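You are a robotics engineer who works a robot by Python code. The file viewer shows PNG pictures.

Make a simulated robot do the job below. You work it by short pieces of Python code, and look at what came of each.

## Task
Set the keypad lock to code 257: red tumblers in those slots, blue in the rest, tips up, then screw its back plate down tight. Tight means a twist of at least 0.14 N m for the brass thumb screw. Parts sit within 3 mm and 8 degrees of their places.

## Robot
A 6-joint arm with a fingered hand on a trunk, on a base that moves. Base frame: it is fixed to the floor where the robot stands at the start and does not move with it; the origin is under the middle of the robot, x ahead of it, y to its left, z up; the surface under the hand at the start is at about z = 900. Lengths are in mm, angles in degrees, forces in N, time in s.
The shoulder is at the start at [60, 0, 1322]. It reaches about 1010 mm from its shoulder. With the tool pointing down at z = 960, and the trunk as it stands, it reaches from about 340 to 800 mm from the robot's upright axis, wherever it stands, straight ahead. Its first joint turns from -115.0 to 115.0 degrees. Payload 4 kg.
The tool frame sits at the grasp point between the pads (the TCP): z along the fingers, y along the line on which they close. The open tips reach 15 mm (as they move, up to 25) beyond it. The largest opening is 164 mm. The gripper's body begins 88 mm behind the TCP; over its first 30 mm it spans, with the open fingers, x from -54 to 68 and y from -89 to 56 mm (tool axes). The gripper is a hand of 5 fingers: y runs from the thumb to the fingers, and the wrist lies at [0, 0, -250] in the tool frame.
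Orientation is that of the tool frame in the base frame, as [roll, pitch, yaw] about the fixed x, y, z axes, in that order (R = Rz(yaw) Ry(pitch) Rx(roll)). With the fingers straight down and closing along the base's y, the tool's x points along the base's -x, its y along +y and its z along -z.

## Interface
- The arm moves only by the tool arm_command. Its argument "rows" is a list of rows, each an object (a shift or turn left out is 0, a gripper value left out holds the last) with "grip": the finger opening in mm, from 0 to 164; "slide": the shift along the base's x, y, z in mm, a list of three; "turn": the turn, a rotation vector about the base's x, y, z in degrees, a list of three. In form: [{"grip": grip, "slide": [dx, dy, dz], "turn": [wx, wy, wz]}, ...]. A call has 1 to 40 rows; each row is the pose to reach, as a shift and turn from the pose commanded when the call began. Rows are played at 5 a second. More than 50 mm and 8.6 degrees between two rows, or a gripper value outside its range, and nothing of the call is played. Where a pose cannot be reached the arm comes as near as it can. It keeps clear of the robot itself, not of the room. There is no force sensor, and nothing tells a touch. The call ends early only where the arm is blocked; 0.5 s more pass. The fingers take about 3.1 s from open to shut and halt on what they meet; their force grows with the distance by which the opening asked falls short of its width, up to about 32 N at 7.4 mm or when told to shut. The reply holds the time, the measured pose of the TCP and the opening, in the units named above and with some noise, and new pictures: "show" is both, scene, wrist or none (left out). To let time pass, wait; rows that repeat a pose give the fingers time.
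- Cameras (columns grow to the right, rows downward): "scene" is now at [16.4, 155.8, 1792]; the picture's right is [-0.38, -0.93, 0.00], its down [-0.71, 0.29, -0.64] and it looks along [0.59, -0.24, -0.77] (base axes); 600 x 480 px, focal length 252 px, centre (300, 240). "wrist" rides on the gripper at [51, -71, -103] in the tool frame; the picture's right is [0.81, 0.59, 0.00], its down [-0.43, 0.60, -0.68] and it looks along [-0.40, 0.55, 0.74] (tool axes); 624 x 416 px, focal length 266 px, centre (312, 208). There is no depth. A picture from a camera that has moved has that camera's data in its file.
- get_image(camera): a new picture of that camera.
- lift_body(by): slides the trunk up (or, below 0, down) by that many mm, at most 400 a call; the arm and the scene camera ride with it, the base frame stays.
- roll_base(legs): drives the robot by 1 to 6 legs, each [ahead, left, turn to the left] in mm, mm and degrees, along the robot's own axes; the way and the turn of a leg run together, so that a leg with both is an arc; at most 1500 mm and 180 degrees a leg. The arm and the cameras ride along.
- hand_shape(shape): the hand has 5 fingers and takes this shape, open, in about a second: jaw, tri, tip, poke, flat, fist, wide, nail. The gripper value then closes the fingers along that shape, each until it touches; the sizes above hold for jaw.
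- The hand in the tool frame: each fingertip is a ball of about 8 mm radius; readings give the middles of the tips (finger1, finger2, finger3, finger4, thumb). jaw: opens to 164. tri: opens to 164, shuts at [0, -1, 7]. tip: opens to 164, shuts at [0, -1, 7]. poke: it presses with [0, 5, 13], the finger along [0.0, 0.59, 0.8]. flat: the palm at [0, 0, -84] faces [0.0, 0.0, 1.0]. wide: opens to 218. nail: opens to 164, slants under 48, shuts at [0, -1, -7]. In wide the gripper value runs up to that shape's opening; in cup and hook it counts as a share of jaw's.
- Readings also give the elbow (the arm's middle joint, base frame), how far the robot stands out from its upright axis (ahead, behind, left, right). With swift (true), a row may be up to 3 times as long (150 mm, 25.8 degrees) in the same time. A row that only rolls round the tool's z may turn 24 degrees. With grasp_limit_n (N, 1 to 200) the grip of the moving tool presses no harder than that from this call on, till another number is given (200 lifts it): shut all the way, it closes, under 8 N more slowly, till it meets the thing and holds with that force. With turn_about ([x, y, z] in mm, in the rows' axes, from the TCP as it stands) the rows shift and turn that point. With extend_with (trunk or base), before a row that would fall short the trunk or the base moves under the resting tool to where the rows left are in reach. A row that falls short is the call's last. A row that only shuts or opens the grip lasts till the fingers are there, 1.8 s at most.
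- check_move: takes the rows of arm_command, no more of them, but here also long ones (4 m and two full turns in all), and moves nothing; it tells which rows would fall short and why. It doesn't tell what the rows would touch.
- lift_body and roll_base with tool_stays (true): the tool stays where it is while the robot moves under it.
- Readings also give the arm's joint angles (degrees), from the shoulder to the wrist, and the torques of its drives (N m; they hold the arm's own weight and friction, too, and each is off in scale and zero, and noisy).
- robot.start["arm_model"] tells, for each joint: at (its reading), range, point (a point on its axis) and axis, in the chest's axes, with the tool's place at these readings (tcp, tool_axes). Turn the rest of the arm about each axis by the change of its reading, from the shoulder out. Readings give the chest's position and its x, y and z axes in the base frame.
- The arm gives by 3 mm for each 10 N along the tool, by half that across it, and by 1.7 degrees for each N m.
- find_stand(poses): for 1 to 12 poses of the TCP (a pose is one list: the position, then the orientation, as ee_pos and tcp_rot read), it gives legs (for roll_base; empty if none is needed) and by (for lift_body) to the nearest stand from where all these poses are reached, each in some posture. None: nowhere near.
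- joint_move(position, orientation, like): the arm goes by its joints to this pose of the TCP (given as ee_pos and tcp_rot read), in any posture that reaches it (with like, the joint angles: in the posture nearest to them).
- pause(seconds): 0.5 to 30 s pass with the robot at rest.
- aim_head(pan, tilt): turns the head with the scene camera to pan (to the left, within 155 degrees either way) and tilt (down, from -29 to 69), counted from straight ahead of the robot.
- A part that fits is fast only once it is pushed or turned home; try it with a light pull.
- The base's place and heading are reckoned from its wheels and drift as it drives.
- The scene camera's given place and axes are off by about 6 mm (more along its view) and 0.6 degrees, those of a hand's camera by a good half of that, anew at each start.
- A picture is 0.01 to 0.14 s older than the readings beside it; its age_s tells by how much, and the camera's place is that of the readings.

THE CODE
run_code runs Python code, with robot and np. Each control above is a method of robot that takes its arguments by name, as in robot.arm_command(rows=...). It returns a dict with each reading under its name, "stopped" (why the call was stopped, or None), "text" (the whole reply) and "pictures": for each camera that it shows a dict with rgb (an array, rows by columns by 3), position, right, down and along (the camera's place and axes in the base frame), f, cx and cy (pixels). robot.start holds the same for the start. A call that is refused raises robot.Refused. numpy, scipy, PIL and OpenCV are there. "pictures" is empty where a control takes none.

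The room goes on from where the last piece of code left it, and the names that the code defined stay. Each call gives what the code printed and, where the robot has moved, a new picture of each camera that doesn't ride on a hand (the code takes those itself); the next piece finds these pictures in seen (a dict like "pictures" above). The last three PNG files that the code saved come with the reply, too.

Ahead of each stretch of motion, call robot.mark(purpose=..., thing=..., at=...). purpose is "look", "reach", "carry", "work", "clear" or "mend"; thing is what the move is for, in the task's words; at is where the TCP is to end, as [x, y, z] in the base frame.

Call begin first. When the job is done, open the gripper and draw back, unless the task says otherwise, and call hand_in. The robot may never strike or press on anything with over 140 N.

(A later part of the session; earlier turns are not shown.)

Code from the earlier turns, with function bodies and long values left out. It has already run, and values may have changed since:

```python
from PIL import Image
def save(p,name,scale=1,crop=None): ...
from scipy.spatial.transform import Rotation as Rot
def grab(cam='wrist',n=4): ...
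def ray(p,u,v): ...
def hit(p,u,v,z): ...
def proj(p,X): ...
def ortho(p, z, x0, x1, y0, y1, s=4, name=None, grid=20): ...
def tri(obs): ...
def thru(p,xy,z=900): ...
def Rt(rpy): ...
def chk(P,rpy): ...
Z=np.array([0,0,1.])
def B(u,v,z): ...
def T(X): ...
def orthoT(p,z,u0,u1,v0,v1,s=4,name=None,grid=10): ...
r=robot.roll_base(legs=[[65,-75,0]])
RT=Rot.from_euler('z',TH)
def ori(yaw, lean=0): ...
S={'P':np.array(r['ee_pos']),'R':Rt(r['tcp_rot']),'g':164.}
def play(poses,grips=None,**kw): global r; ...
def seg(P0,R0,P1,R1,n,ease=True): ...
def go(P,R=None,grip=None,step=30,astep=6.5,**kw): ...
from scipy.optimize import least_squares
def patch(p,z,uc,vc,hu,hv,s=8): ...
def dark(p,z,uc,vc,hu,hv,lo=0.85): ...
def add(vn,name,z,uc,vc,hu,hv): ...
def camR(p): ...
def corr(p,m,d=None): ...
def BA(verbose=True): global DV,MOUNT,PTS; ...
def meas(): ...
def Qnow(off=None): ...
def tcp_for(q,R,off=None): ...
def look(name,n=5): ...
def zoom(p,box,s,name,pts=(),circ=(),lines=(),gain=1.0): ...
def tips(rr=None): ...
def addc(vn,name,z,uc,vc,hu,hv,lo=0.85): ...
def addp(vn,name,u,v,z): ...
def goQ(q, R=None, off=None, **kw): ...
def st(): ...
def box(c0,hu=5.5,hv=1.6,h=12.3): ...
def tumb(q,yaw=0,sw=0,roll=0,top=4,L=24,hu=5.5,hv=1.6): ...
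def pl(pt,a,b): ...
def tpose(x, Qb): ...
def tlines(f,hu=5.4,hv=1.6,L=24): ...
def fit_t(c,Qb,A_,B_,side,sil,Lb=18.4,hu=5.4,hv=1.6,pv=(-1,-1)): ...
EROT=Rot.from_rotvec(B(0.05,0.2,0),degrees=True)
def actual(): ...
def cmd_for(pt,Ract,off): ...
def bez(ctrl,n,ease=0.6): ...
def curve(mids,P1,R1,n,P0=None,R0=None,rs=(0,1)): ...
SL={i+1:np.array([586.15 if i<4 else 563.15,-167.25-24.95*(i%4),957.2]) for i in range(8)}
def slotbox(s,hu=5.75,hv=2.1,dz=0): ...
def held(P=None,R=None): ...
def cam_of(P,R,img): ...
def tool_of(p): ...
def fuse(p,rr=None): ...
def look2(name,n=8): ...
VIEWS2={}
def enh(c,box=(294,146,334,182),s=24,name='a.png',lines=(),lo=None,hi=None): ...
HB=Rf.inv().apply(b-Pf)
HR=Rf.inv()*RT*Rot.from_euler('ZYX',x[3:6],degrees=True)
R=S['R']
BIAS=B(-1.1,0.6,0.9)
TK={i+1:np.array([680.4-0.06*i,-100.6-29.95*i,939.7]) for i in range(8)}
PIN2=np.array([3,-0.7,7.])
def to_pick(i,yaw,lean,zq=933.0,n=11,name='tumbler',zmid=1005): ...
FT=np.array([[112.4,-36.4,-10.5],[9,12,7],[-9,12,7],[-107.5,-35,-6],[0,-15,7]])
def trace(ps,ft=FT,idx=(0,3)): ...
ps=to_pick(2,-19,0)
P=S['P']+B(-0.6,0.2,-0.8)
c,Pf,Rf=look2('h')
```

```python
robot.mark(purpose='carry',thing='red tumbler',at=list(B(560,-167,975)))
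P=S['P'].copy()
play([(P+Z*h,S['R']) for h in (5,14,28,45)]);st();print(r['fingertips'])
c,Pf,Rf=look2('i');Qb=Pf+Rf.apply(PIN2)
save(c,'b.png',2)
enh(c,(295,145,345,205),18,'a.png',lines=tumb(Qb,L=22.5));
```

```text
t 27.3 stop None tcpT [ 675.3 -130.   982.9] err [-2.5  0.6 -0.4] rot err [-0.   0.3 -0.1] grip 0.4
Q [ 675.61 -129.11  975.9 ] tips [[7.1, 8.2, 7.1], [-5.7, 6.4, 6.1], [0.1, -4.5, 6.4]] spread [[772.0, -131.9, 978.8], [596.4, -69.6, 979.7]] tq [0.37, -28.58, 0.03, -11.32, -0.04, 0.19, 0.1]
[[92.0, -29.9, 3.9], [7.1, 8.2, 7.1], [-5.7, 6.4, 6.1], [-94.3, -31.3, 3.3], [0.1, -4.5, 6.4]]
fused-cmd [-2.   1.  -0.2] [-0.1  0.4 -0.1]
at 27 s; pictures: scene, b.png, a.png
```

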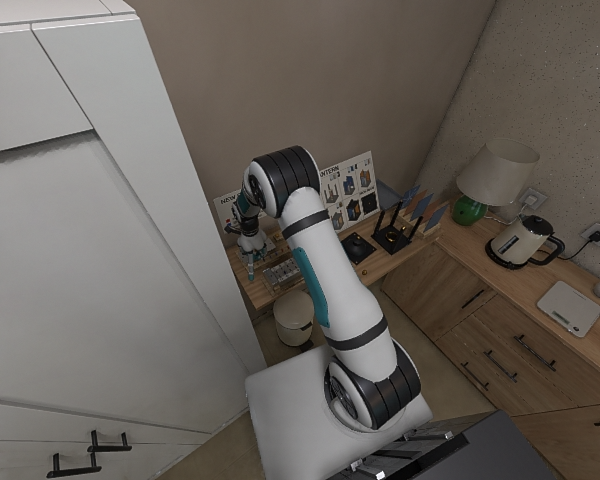

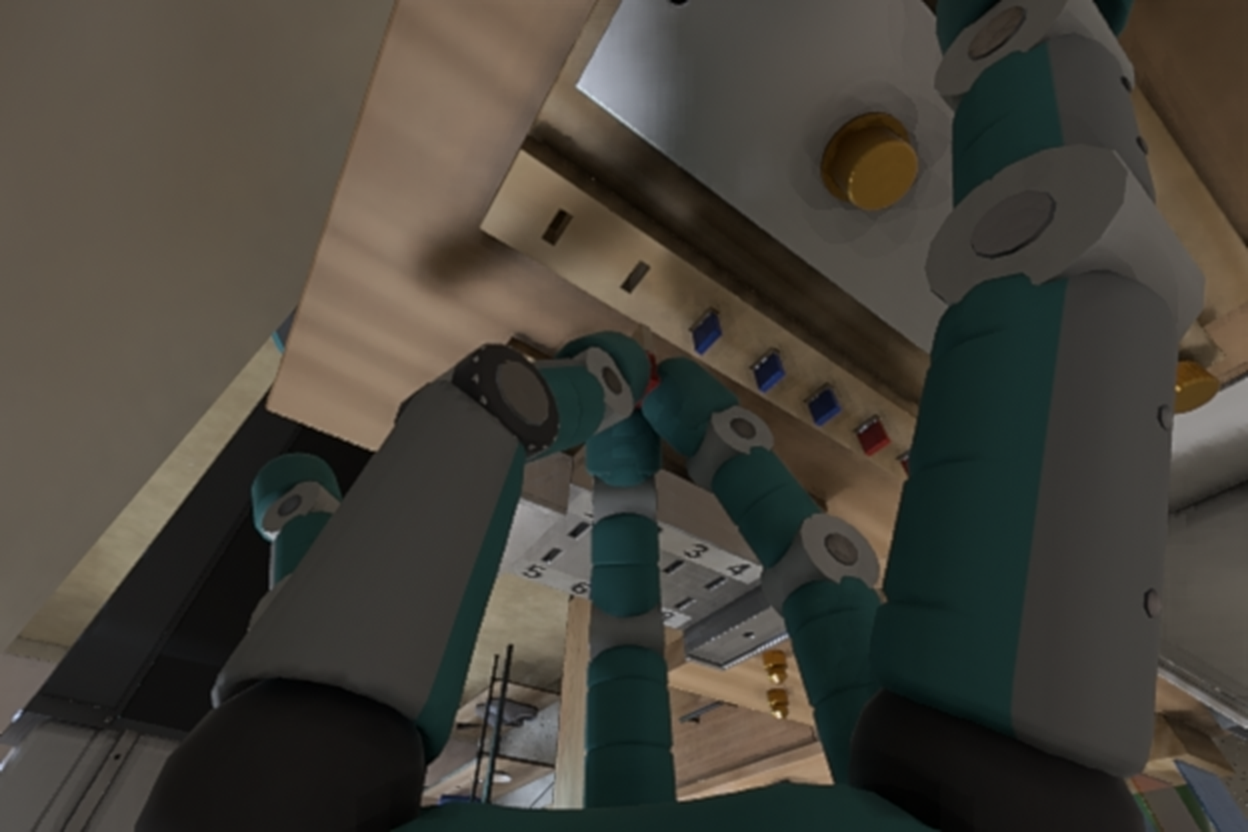

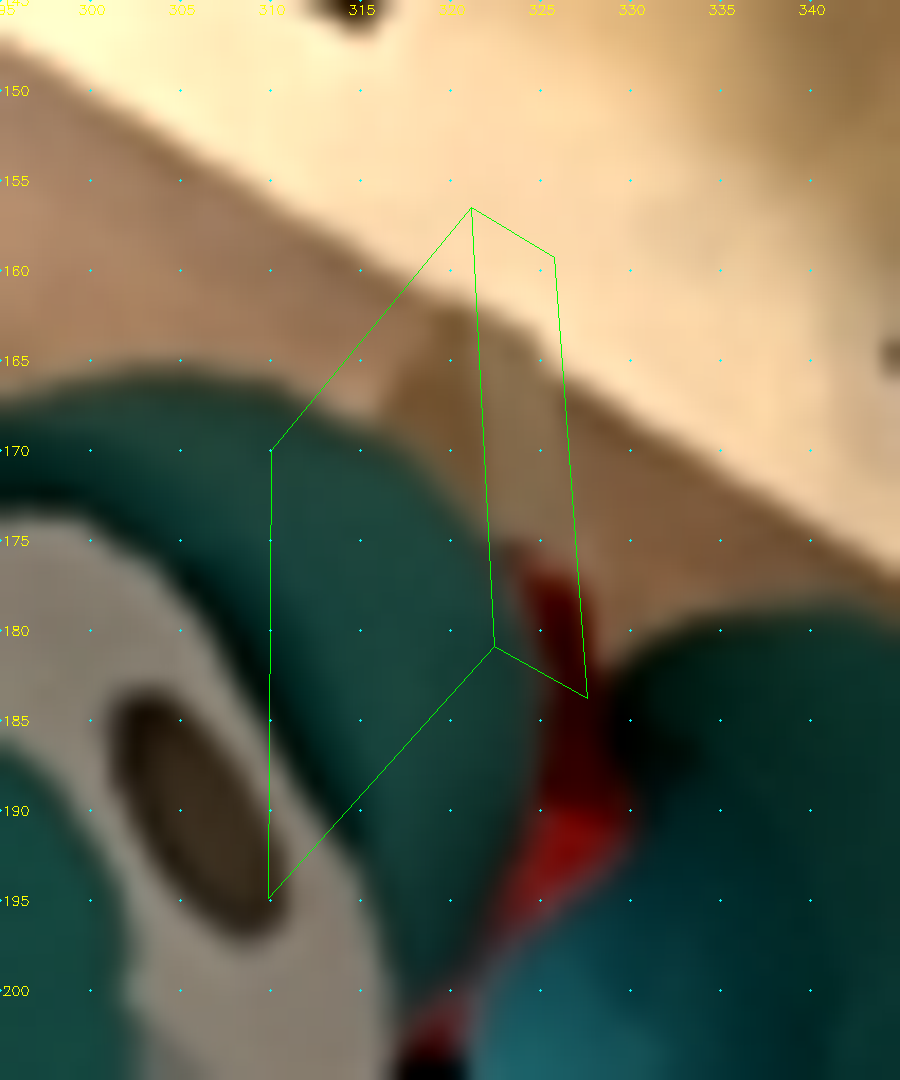

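```python
a=enh(c,(308,155,338,207),20,None,lo=5,hi=110)
q=dict(c);q['rgb']=VIEWS2['h']['rgb'];b_=enh(q,(308,155,338,207),20,None,lo=5,hi=110)
q['rgb']=VIEWS2['g']['rgb'];b2=enh(q,(305,155,335,207),20,None,lo=5,hi=130)
Image.fromarray(np.hstack([a,b_,b2])).save('a.png')
orthoT(c,927.6,660,700,-260,-85,8,'b.png');
```

```text
at 27 s; pictures: a.png, b.png
```

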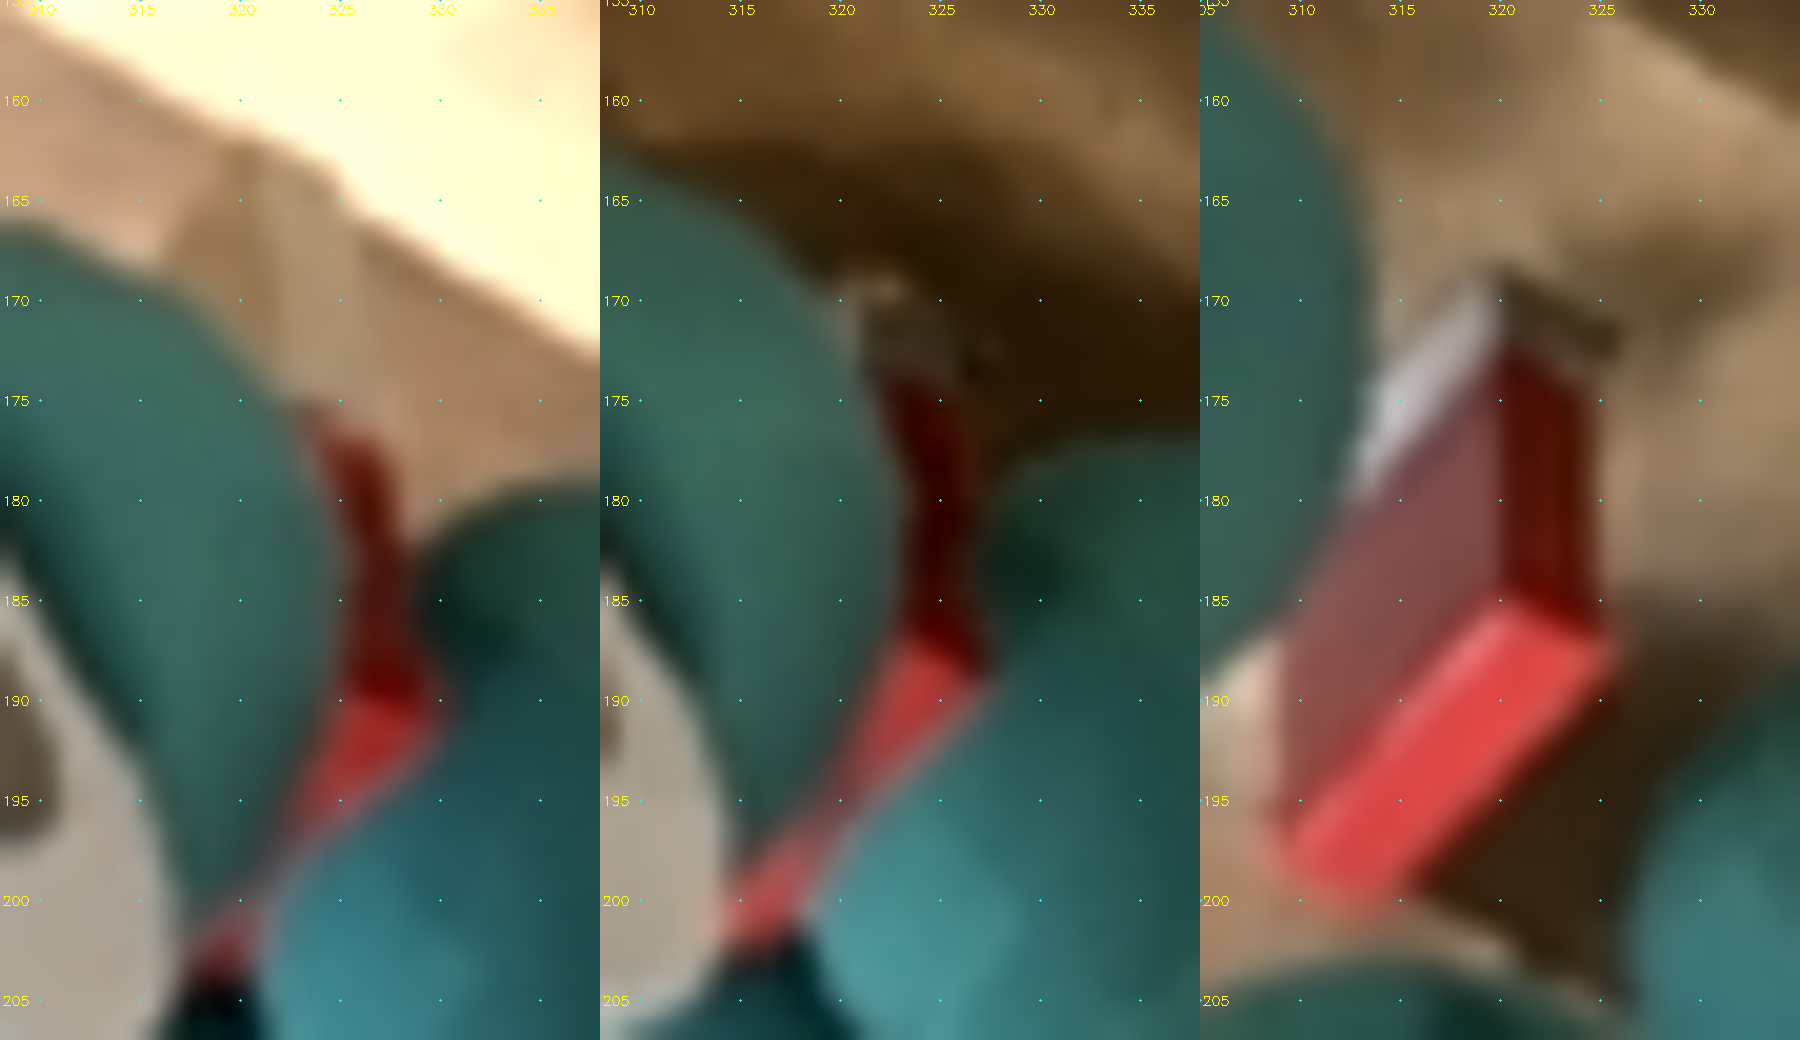

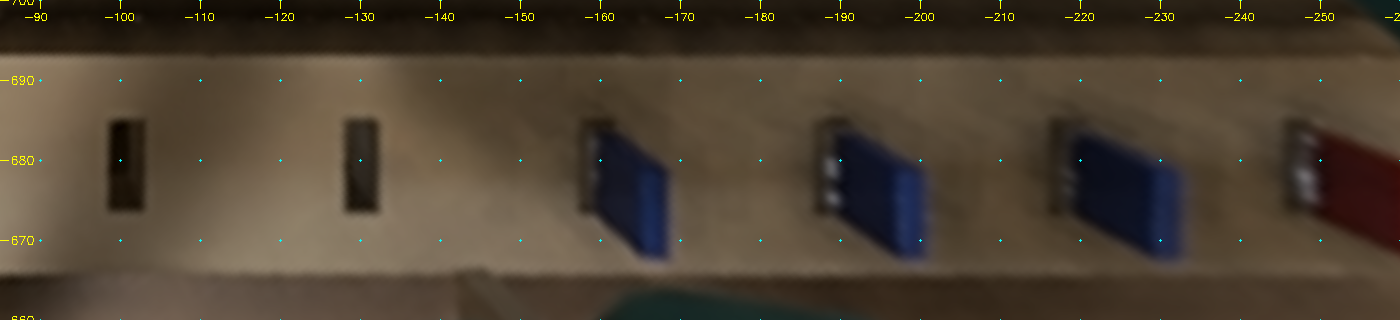

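```python
def cam2(n):
    p=VIEWS2[n];P,R=fuse(p,p['r']);return cam_of(P,R,p['rgb']),P,R
cg,Pg,Rg=cam2('g')
def resg(x):
    u,v,zt,hu,hv,Lr,zr=x;pr=lambda a,b,z:proj(cg,B(u+a,v+b,z))
    o=[pr(hu,hv,zt)-[320,184.8],pr(hu,-hv,zt)-[325.5,187.2],pr(-hu,hv,zt)-[308.7,197.5],pr(-hu,-hv,zt)-[314,200.3],pr(hu,hv,zt-Lr)-[320,171.6],pr(hu,-hv,zt-Lr)-[324.8,174],
       pr(5.8,2.1,zr)-[319.7,168],pr(5.8,-2.1,zr)-[326.2,171.2]]
    return np.r_[np.concatenate(o)/0.4,(zr-925.5)/0.3]
s=least_squares(resg,[680,-130,939,5.4,1.6,12,926])
with np.printoptions(precision=2): print(s.x,s.fun)
DIM=dict(hu=s.x[3],hv=s.x[4],Lr=s.x[5]); top_rel=s.x[2]-931.8
def fitH(c,Qb,pts,lns,prior_top=(0,-1.5,7),sig=(1,1.0,0.8),L=None,ang0=(0,0,0),asig=(8,6,6)):
    hu,hv,Lr=DIM['hu'],DIM['hv'],DIM['Lr']
    def res(x):
        f=tpose(x,Qb);LL=x[6];zz={'b':0,'m':LL-Lr,'t':LL}
        pr=lambda k:proj(c,f(k[0]*hu,k[1]*hv,zz[k[2]]))
        o=[(pr(k)-np.array(px))/sg for k,px,sg in pts]
        o+=[[pl(np.array(px),pr(k1),pr(k2))/sg] for k1,k2,px,sg in lns]
        o.append((T(f(0,0,LL-prior_top[2])-Qb)-np.array([prior_top[0],prior_top[1],0]))/np.array(sig))
        o.append((x[3:6]-np.array(ang0))/np.array(asig)); o.append([(LL-(L or 25))/(0.2 if L else 4)])
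        return np.concatenate(o)
    s=least_squares(res,[0,0,-18,0,0,0,25]);C=np.linalg.inv(s.jac.T@s.jac)
    print('fit',s.x,'sd',np.sqrt(np.diag(C)),'res',s.fun)
    return s.x
x=fitH(c,Qb,[((1,1,'b'),(320.4,161.7),.5),((1,-1,'b'),(325.2,164.2),.5),((1,-1,'m'),(327.4,177.5),.4),((1,-1,'t'),(330.3,191),.5),((-1,-1,'t'),(321,204.5),1.)],
   [((1,1,'b'),(-1,1,'b'),(316,167.8),.4),((1,1,'b'),(1,1,'t'),(322,173),.4)],prior_top=(-0.3,-1.7,top_rel))
enh(c,(305,155,340,210),20,'a.png',lo=5,hi=110,lines=tlines(tpose(x,Qb),DIM['hu'],DIM['hv'],x[6]));
```

```text
[ 678.87 -130.82  938.91    5.11    1.6    11.3   925.5 ] [ 0.89 -0.48  0.13  0.72  0.17  0.05 -0.36 -0.33 -0.45 -0.52 -0.22  0.55
  0.07 -0.64 -0.29  0.65  0.  ]
fit [ -1.6  -1.2 -16.4   5.4   1.8   3.6  23.9] sd [0.6 0.5 1.1 2.2 1.6 1.3 0.9] res [-0.5  0.2 -0.3 -0.4  0.6 -0.2 -0.1 -0.1 -1.1  0.2 -0.4 -0.2 -0.6 -0.6
  0.4  0.7  0.3  0.6 -0.3]
at 27 s; pictures: a.png
```

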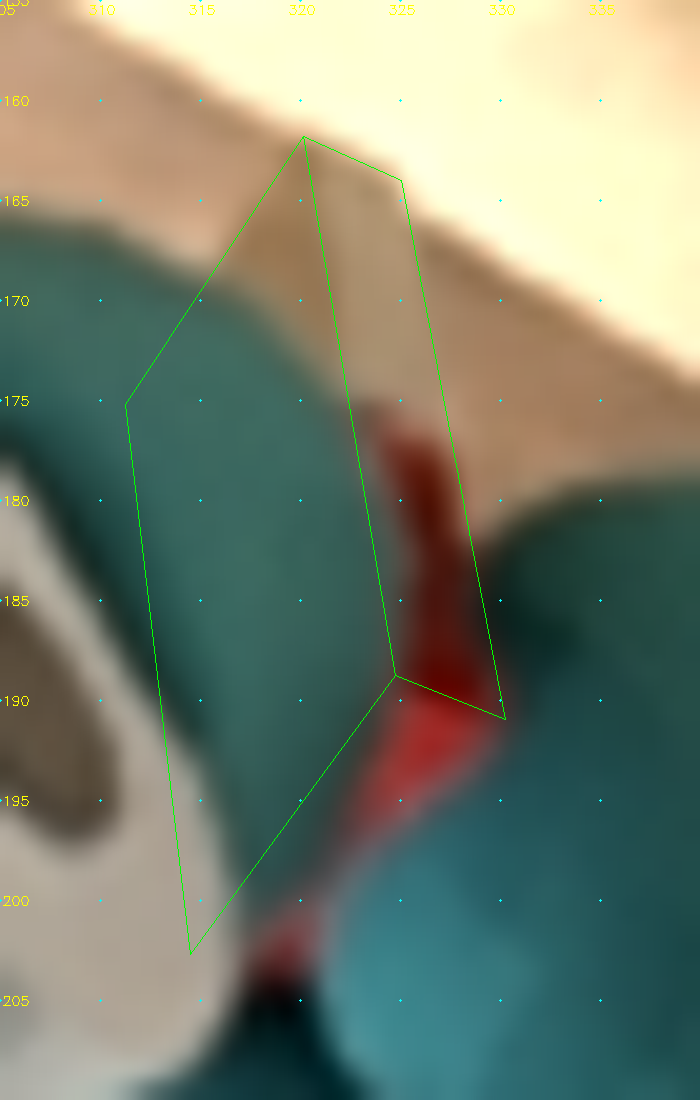

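```python
def setheld(x,Pf,Rf,k=1.0):
    global HB,HR
    HB=PIN2+Rf.inv().apply(B(*x[:3])); HR=Rf.inv()*RT*Rot.from_euler('ZYX',[x[3],x[4]*k,x[5]*k],degrees=True)
setheld(x,Pf,Rf)
for i in SL: SL[i]=np.array([585.9 if i<=4 else 562.9,-167.7-25.0*((i-1)%4),957.2])
def carry(slot,h=5,n=9,show=False):
    global EROT
    Rins=RT*HR.inv()
    P1,R1=cmd_for(SL[slot]+[0,0,h],Rins,HB)
    b0=S['P']+BIAS+S['R'].apply(HB)
    m1=S['P']+Z*(1000-b0[2])+(P1-S['P'])*np.array([.12,.12,0]); m2=P1+Z*(30-h+5)+(S['P']-P1)*np.array([.05,.05,0])
    ps=curve([m1,m2],P1,R1,n,rs=(0,0.85))
    if show:
        for P,R in ps: print(T(P+BIAS+R.apply(HB)),end=' ')
    return ps
BIAS=B(-0.9,0.4,1.4);EROT=Rot.from_rotvec(B(-0.2,0.3,0),degrees=True)
ps=carry(5,show=True)
play(ps);st();print(r['fingertips'])
c,Pf,Rf=look2('j')
def heldlines(Pf,Rf): return tlines(held(Pf,Rf),DIM['hu'],DIM['hv'],24)
a=enh(c,(295,140,345,210),14,None);b_=enh(c,(295,140,345,210),14,None,lines=heldlines(Pf,Rf)+[slotbox(SL[5],6.2,2.45)])
Image.fromarray(np.hstack([a,b_])).save('a.png')
orthoT(c,957.2,545,605,-225,-145,12,'b.png',5);save(c,'c.png',2)
```

```text
[ 674.9 -133.   968.2] [ 665.8 -135.9  976.7] [ 650.2 -140.7  983.8] [ 629.2 -147.2  987.3] [ 606.5 -154.2  986.6] [ 586.5 -160.4  982.1] [ 572.5 -164.8  975.1] [ 565.3 -167.   967.8] [ 563.  -167.6  962.2] t 29.5 stop None tcpT [ 560.6 -164.2  984.7] err [-1.2  0.7  0.7] rot err [-0.3  0.1  0. ] grip 0.4
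Q [ 561.22 -163.74  977.67] tips [[7.5, 8.1, 6.9], [-5.8, 6.2, 7.2], [0.4, -5.0, 5.2]] spread [[653.8, -174.9, 983.1], [487.8, -97.2, 974.7]] tq [0.56, -24.1, 0.15, -8.7, -0.04, 0.12, 0.1]
[[89.1, -28.9, 5.2], [7.5, 8.1, 6.9], [-5.8, 6.2, 7.2], [-94.3, -31.3, 3.3], [0.4, -5.0, 5.2]]
fused-cmd [-1.4  0.2  1.1] [-0.3  0.2  0. ]
at 30 s; pictures: scene, a.png, b.png, c.png
```

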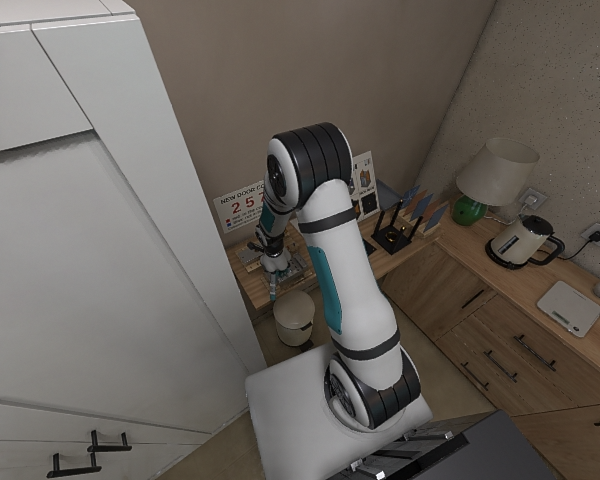

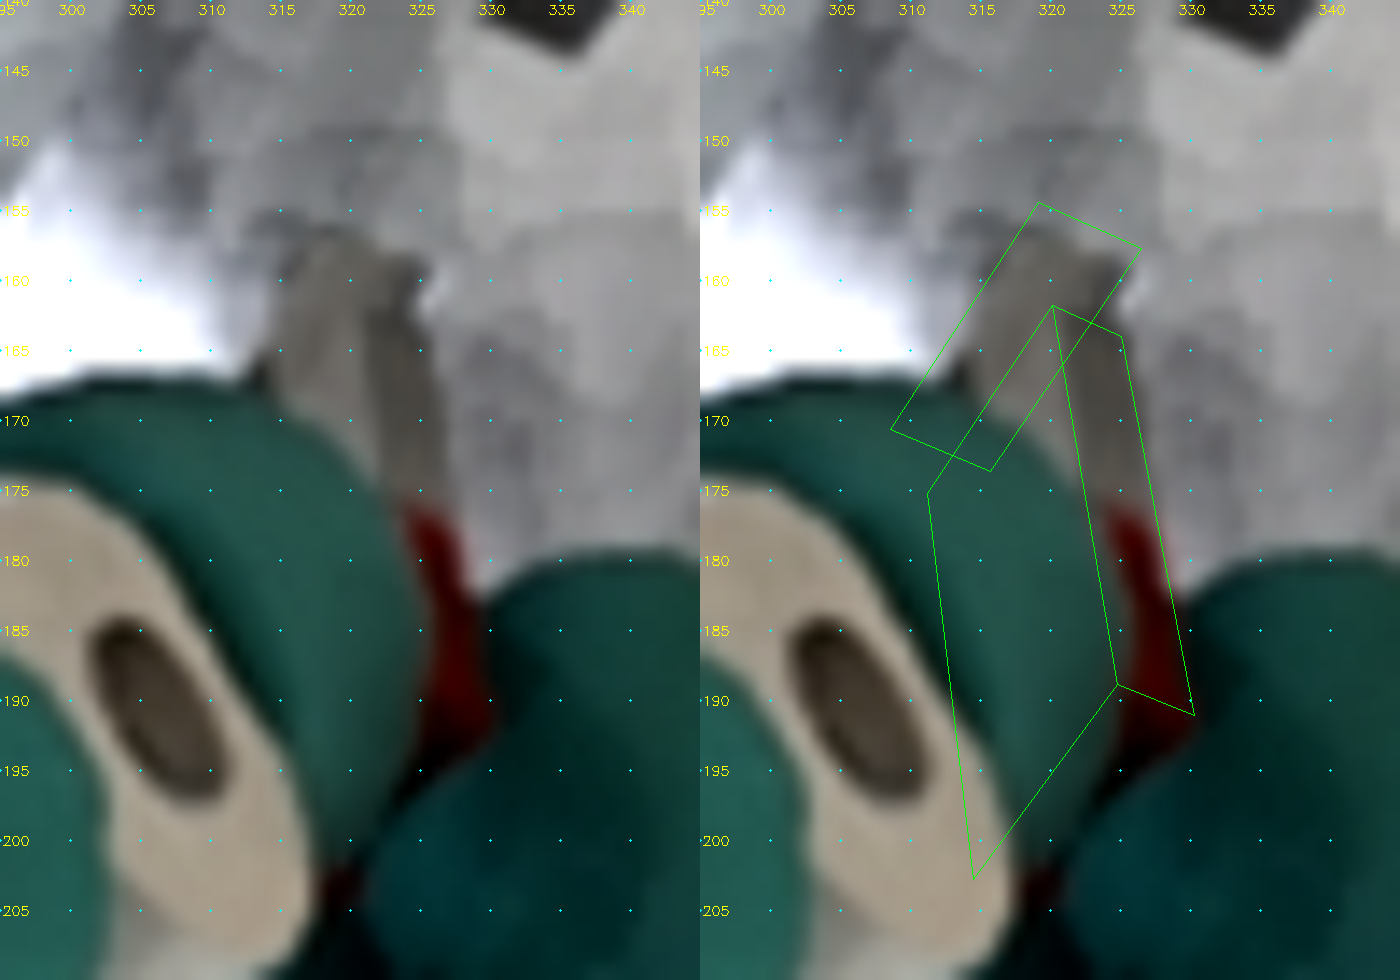

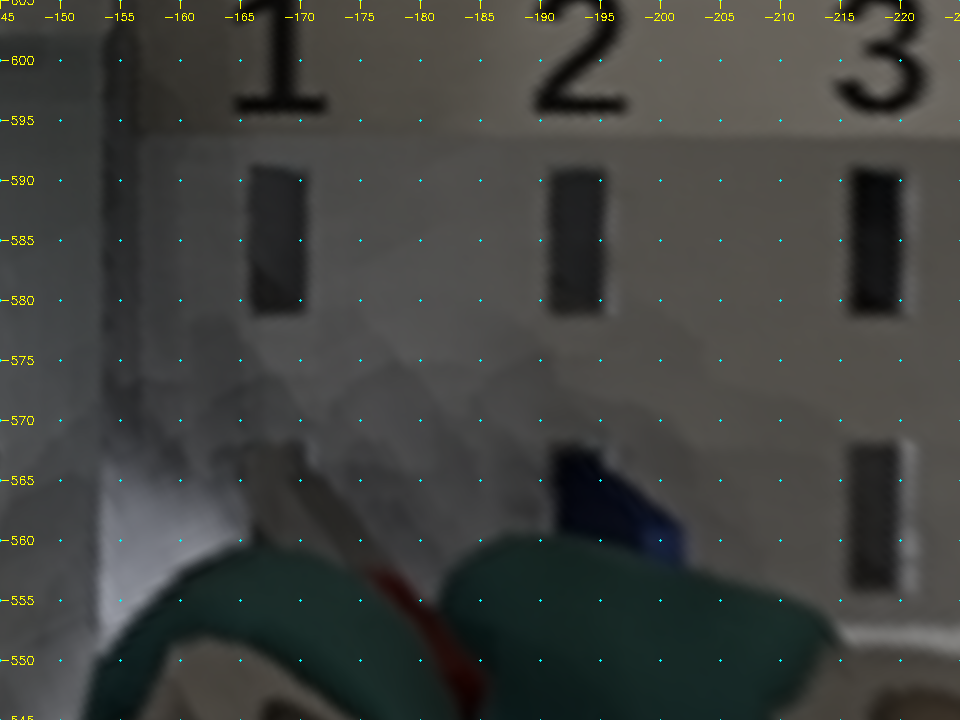

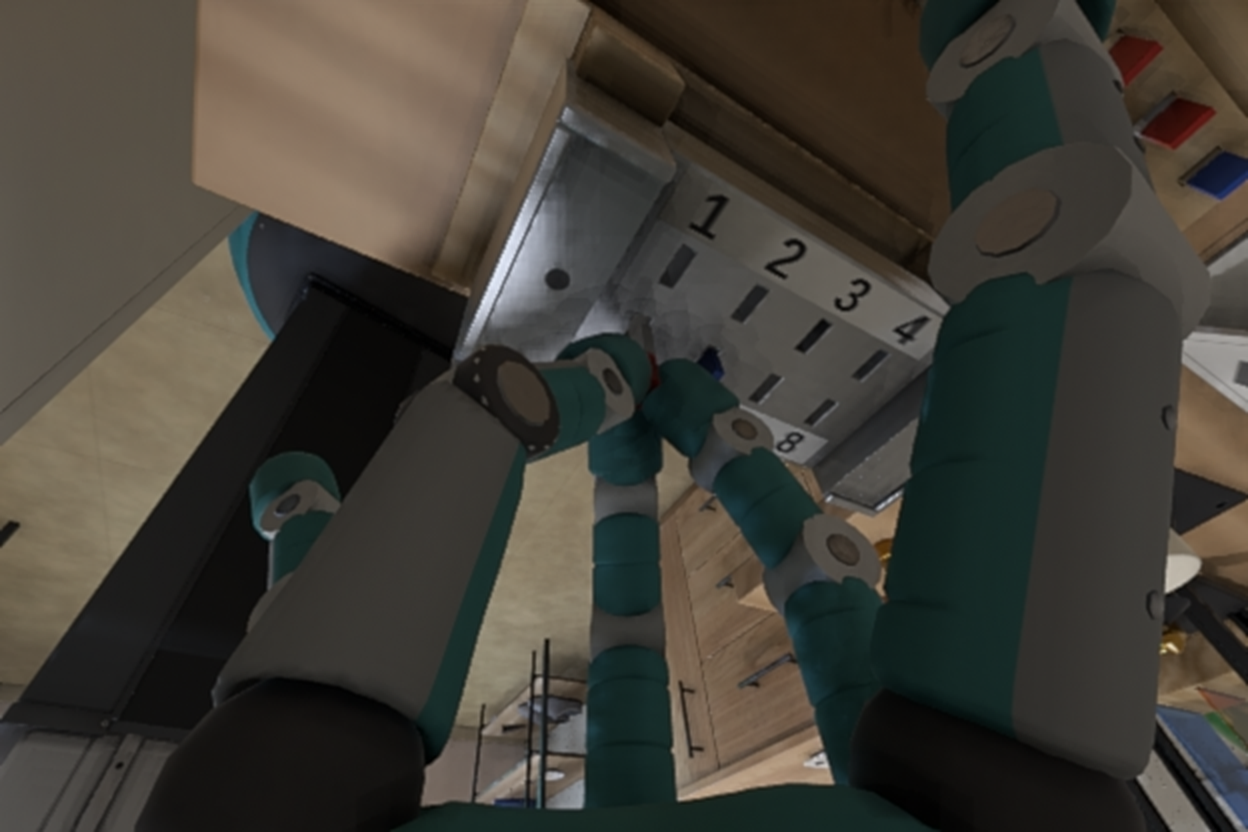

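```python
def insert(c,Pf,Rf,su,sv,depth):
    b=held(Pf,Rf)(0,0,0);d=b-c['position'];d/=np.linalg.norm(d)
    tgt=B(su,sv,957.2);print('bottom',T(b),'ray',T(d))
    dh=d*np.array([1,1,0])/abs(d[2])
    w=[tgt+Z*1.2-dh*0.5,tgt-Z*1.0+dh*0.2]
    zs=np.linspace(1.0,depth,int(np.ceil((depth-1)/4))+1)[1:]
    w+=[tgt-Z*z for z in zs]
    P=S['P'].copy()
    play([(P+q-b,S['R']) for q in w]);st()
prev=c['rgb']
insert(c,Pf,Rf,562.0,-168.3,4.8)
c,Pf,Rf=look2('k')
def cmp(prev,c,Pf,Rf,name='a.png'):
    q=dict(c);q['rgb']=prev
    Image.fromarray(np.hstack([enh(q,(285,140,355,215),12,None,lo=0,hi=100),enh(c,(285,140,355,215),12,None,lo=0,hi=100)])).save(name)
cmp(prev,c,Pf,Rf)
```

```text
bottom [ 562.5 -167.9  962. ] ray [-0.5 -0.4 -0.8]
t 30.6 stop None tcpT [ 560.  -165.1  974.6] err [-1.3  0.2  0.1] rot err [-0.3  0.1 -0.1] grip 0.5
Q [ 560.62 -164.64  967.57] tips [[7.5, 8.1, 6.9], [-6.1, 6.9, 6.3], [0.4, -5.0, 5.2]] spread [[653.2, -175.9, 973.0], [487.3, -98.0, 964.6]] tq [0.63, -24.66, -0.03, -8.06, -0.04, -0.14, 0.04]
fused-cmd [-1.7  0.5  0.6] [-0.3  0.2 -0. ]
at 31 s; pictures: scene, a.png
```

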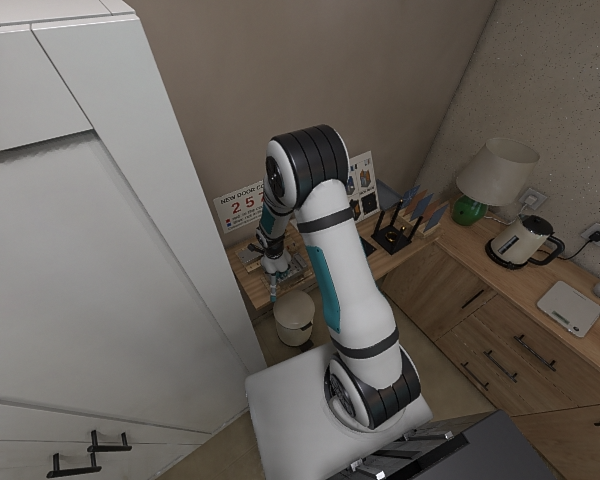

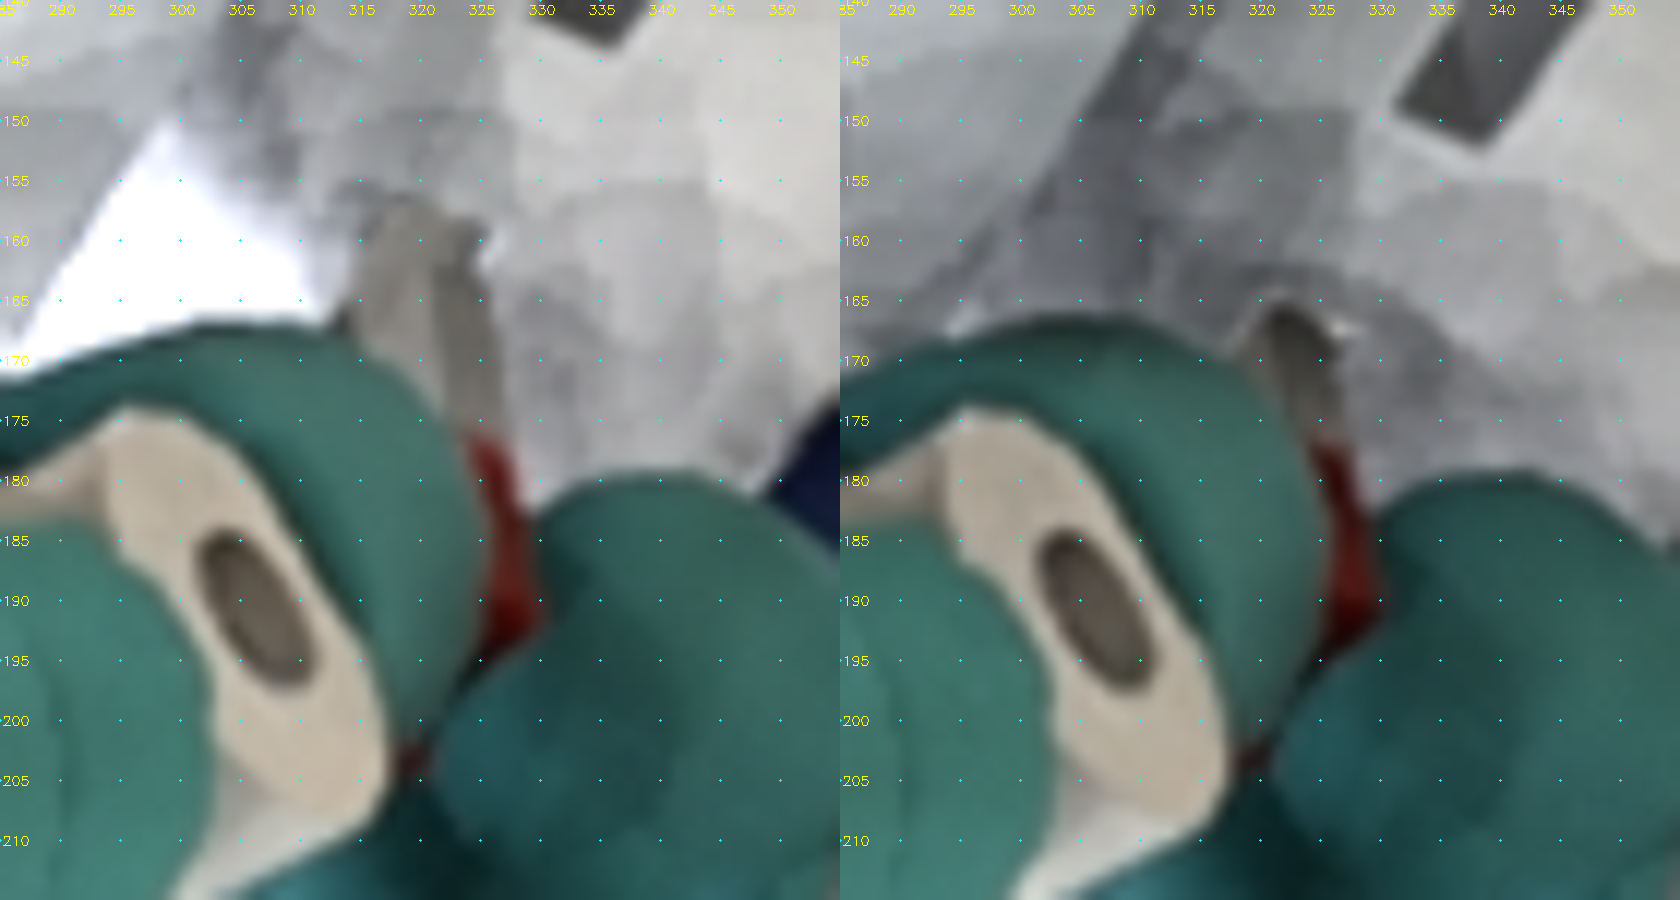

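```python
def release(dv=-3.0,du=0):
    P=S['P'].copy();R=S['R']
    return [(P+B(du*0.5,dv*0.5,0),R),(P+B(du,dv,1),R),(P+B(du,dv,8),R),(P+B(du,dv,20),R),(P+B(du+3,dv-1,32),R)],[7,7,7,14,14]
robot.mark(purpose='clear',thing='red tumbler',at=list(S['P']+Z*32))
ps,gs=release();play(ps,gs);st();print(r['fingertips'])
c,Pf,Rf=look2('l')
def tbox(s,top=969.0): return box((s[0],s[1],top),DIM['hu'],DIM['hv'],top-957.2)
zoom(c,(275,95,395,205),10,'a.png',gain=1.5,lines=tbox(SL[5])+tbox(SL[6]));
```

```text
t 32.1 stop None tcpT [ 562.9 -168.9 1005.7] err [-1.3  0.4 -0.8] rot err [-0.2  0.  -0.1] grip 13.5
Q [ 563.58 -168.44  998.67] tips [[8.8, 12.1, 6.6], [-8.2, 11.5, 7.1], [-0.1, -15.2, 6.1]] spread [[677.6, -181.1, 1019.7], [477.0, -90.7, 1005.8]] tq [0.59, -22.45, 0.22, -9.62, -0.14, 0.12, 0.09]
[[110.1, -35.9, -9.5], [8.8, 12.1, 6.6], [-8.2, 11.5, 7.1], [-110.4, -35.4, -7.9], [-0.1, -15.2, 6.1]]
fused-cmd [-1.   0.8 -0.2] [-0.2  0.1 -0.1]
at 32 s; pictures: scene, a.png
```

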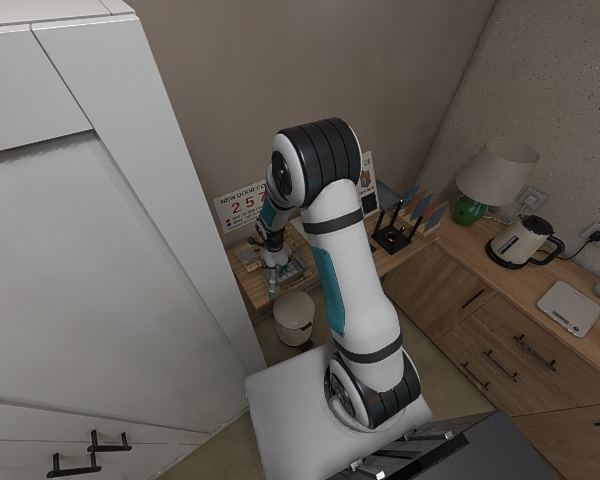

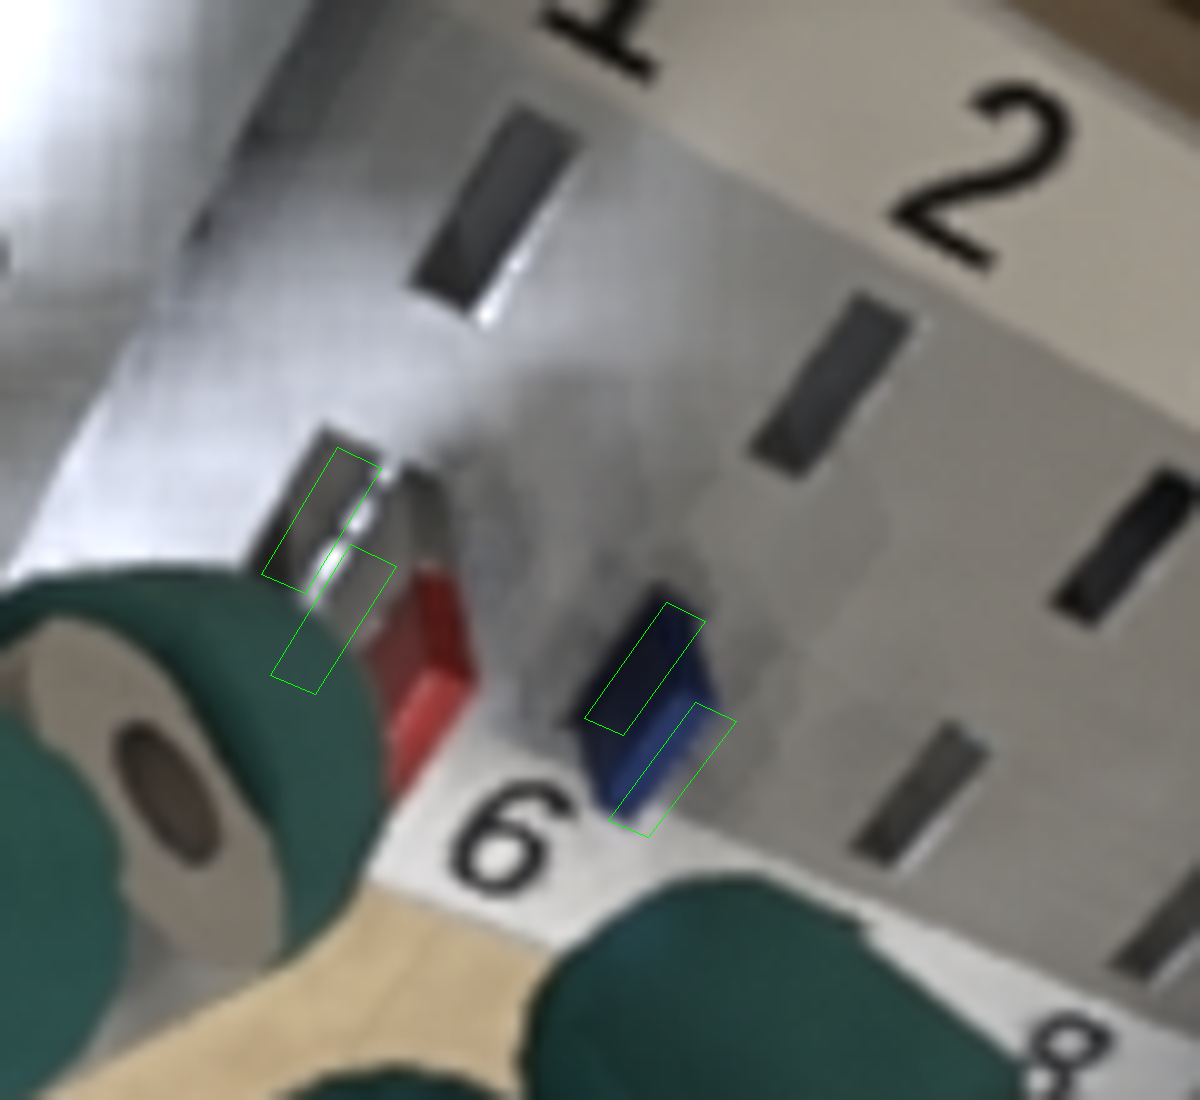

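```python
c,Pf,Rf=look2('l2',12)
enh(c,(295,132,335,182),22,'a.png',lo=10,hi=120)
orthoT(c,957.2,540,605,-225,-145,12,'b.png',5);
```

```text
fused-cmd [-1.   0.8 -0.2] [-0.2  0.1 -0.1]
at 32 s; pictures: a.png, b.png
```

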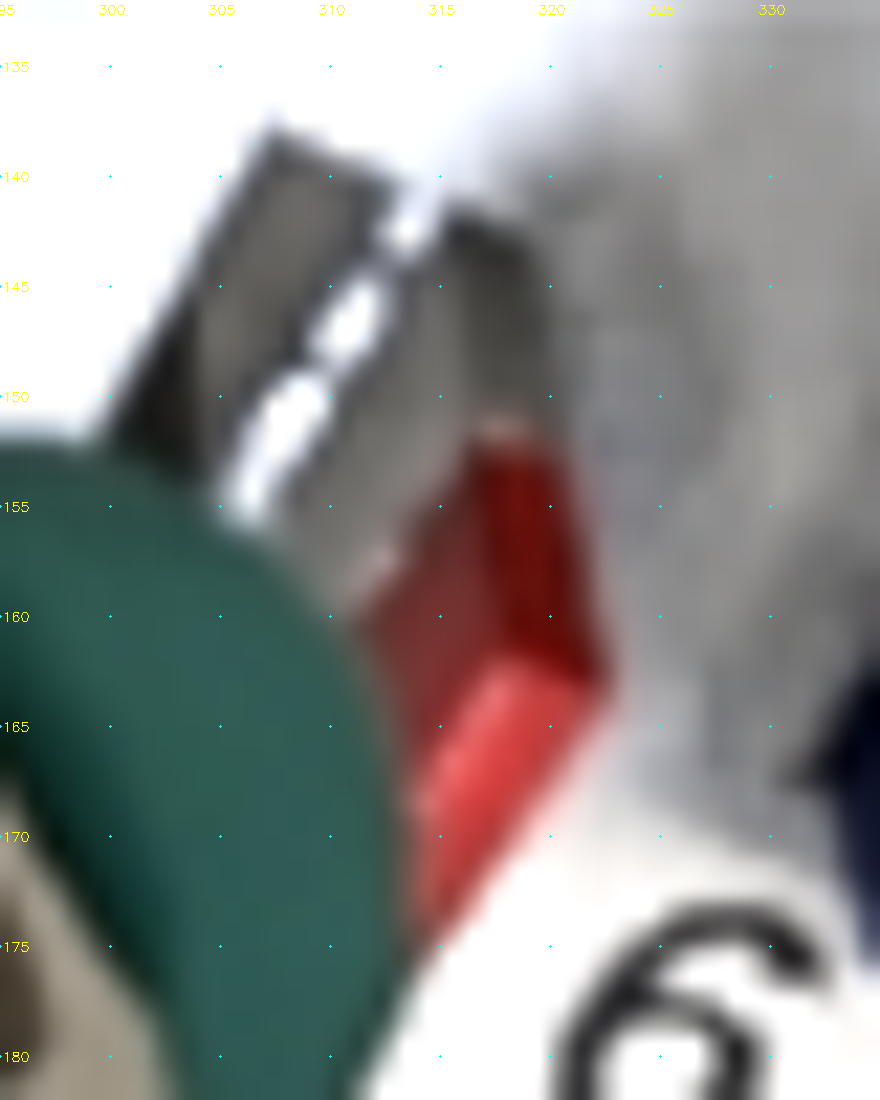

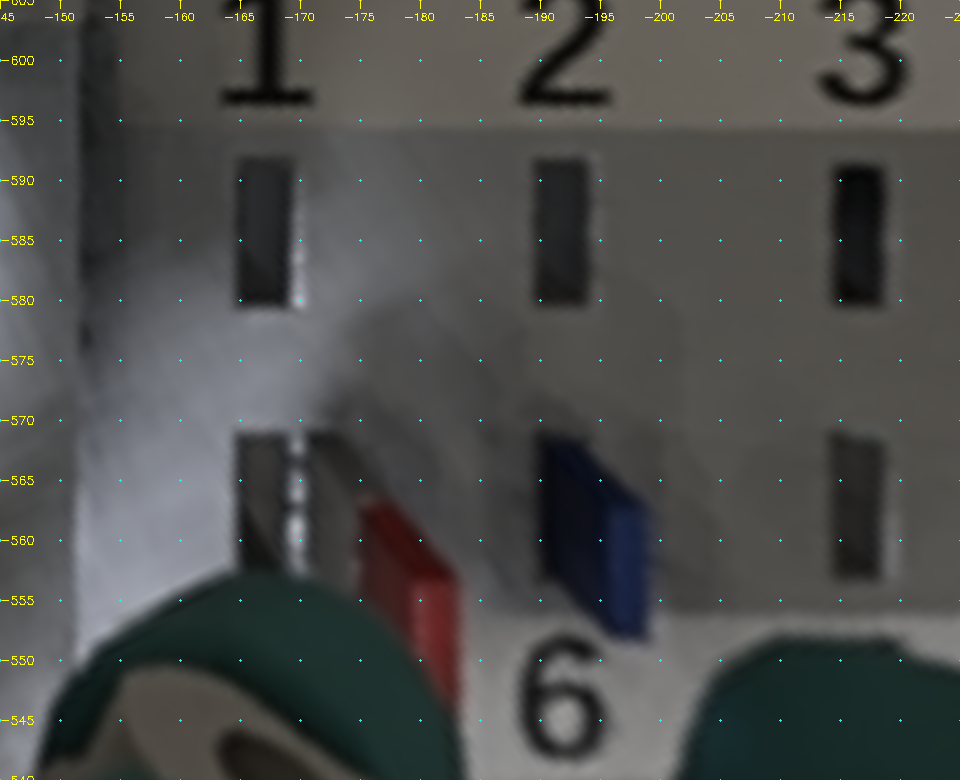

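```python
hu,hv,Lr=DIM['hu'],DIM['hv'],DIM['Lr']
def resu(x):
    Rr=RT*Rot.from_euler('z',x[2],degrees=True);pr=lambda a,b,z:proj(c,B(x[0],x[1],957.2)+Rr.apply([a,b,z]));L=x[3]
    return np.r_[pr(hu,hv,0)-[315.2,141.1],pr(hu,-hv,0)-[319.2,142.8],pr(hu,hv,L)-[317.8,161.8],pr(hu,-hv,L)-[322.7,163.3],pr(hu,hv,L-Lr)-[316.5,151.5],pl(np.array([314.5,175.7]),pr(hu,-hv,L),pr(-hu,-hv,L)),pl(np.array([311.3,160]),pr(hu,hv,L-Lr),pr(-hu,hv,L-Lr))]
s=least_squares(resu,[564,-172,0,24]);print(s.x,s.fun)
Ra=ori(-22+s.x[2],0)
tgt=np.array([s.x[0]+0.7,s.x[1],957.2+s.x[3]-5.5])
dP=B(*tgt)-Ra.apply(PIN2)-Pf
R1=Ra*Rf.inv()*S['R']
P1=S['P']+dP;print(T(dP),tgt)
robot.mark(purpose='mend',thing='red tumbler',at=list(P1))
play([(P1+Z*16,R1),(P1+Z*10,R1),(P1+Z*4,R1),(P1+Z*0.0,R1)]);st()
c,Pf,Rf=look2('m');print('pinch',T(Pf+Rf.apply(PIN2)))
a=enh(c,(295,140,345,215),14,None,lines=box((s.x[0],s.x[1],957.2+s.x[3]),hu,hv,s.x[3]))
q=dict(c);q['rgb']=VIEWS2['g']['rgb']
Image.fromarray(np.hstack([a,enh(q,(295,140,345,215),14,None)])).save('a.png')
```

```text
[ 563.9 -171.6    0.4   23.6] [-0.5 -0.1 -0.1  0.3  0.3 -0.2  0.3  0.4 -0.1 -0.3 -0.4  0.3]
[ -1.8  -2.6 -24. ] [ 564.6 -171.6  975.3]
t 33.4 stop None tcpT [ 560.5 -171.3  983.5] err [-2.   0.6  1. ] rot err [-0.1  0.1 -0. ] grip 13.8
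Q [ 560.84 -170.39  976.5 ] tips [[8.8, 12.1, 6.6], [-8.2, 11.5, 7.1], [-0.5, -14.9, 6.6]] spread [[679.2, -178.2, 994.8], [468.4, -95.5, 993.8]] tq [0.88, -23.65, -0.01, -8.37, 0.14, -0.04, -0.02]
fused-cmd [-2.3  0.3  1.5] [-0.1  0.1 -0.1]
pinch [ 563.2 -172.1  977. ]
at 33 s; pictures: scene, a.png
```

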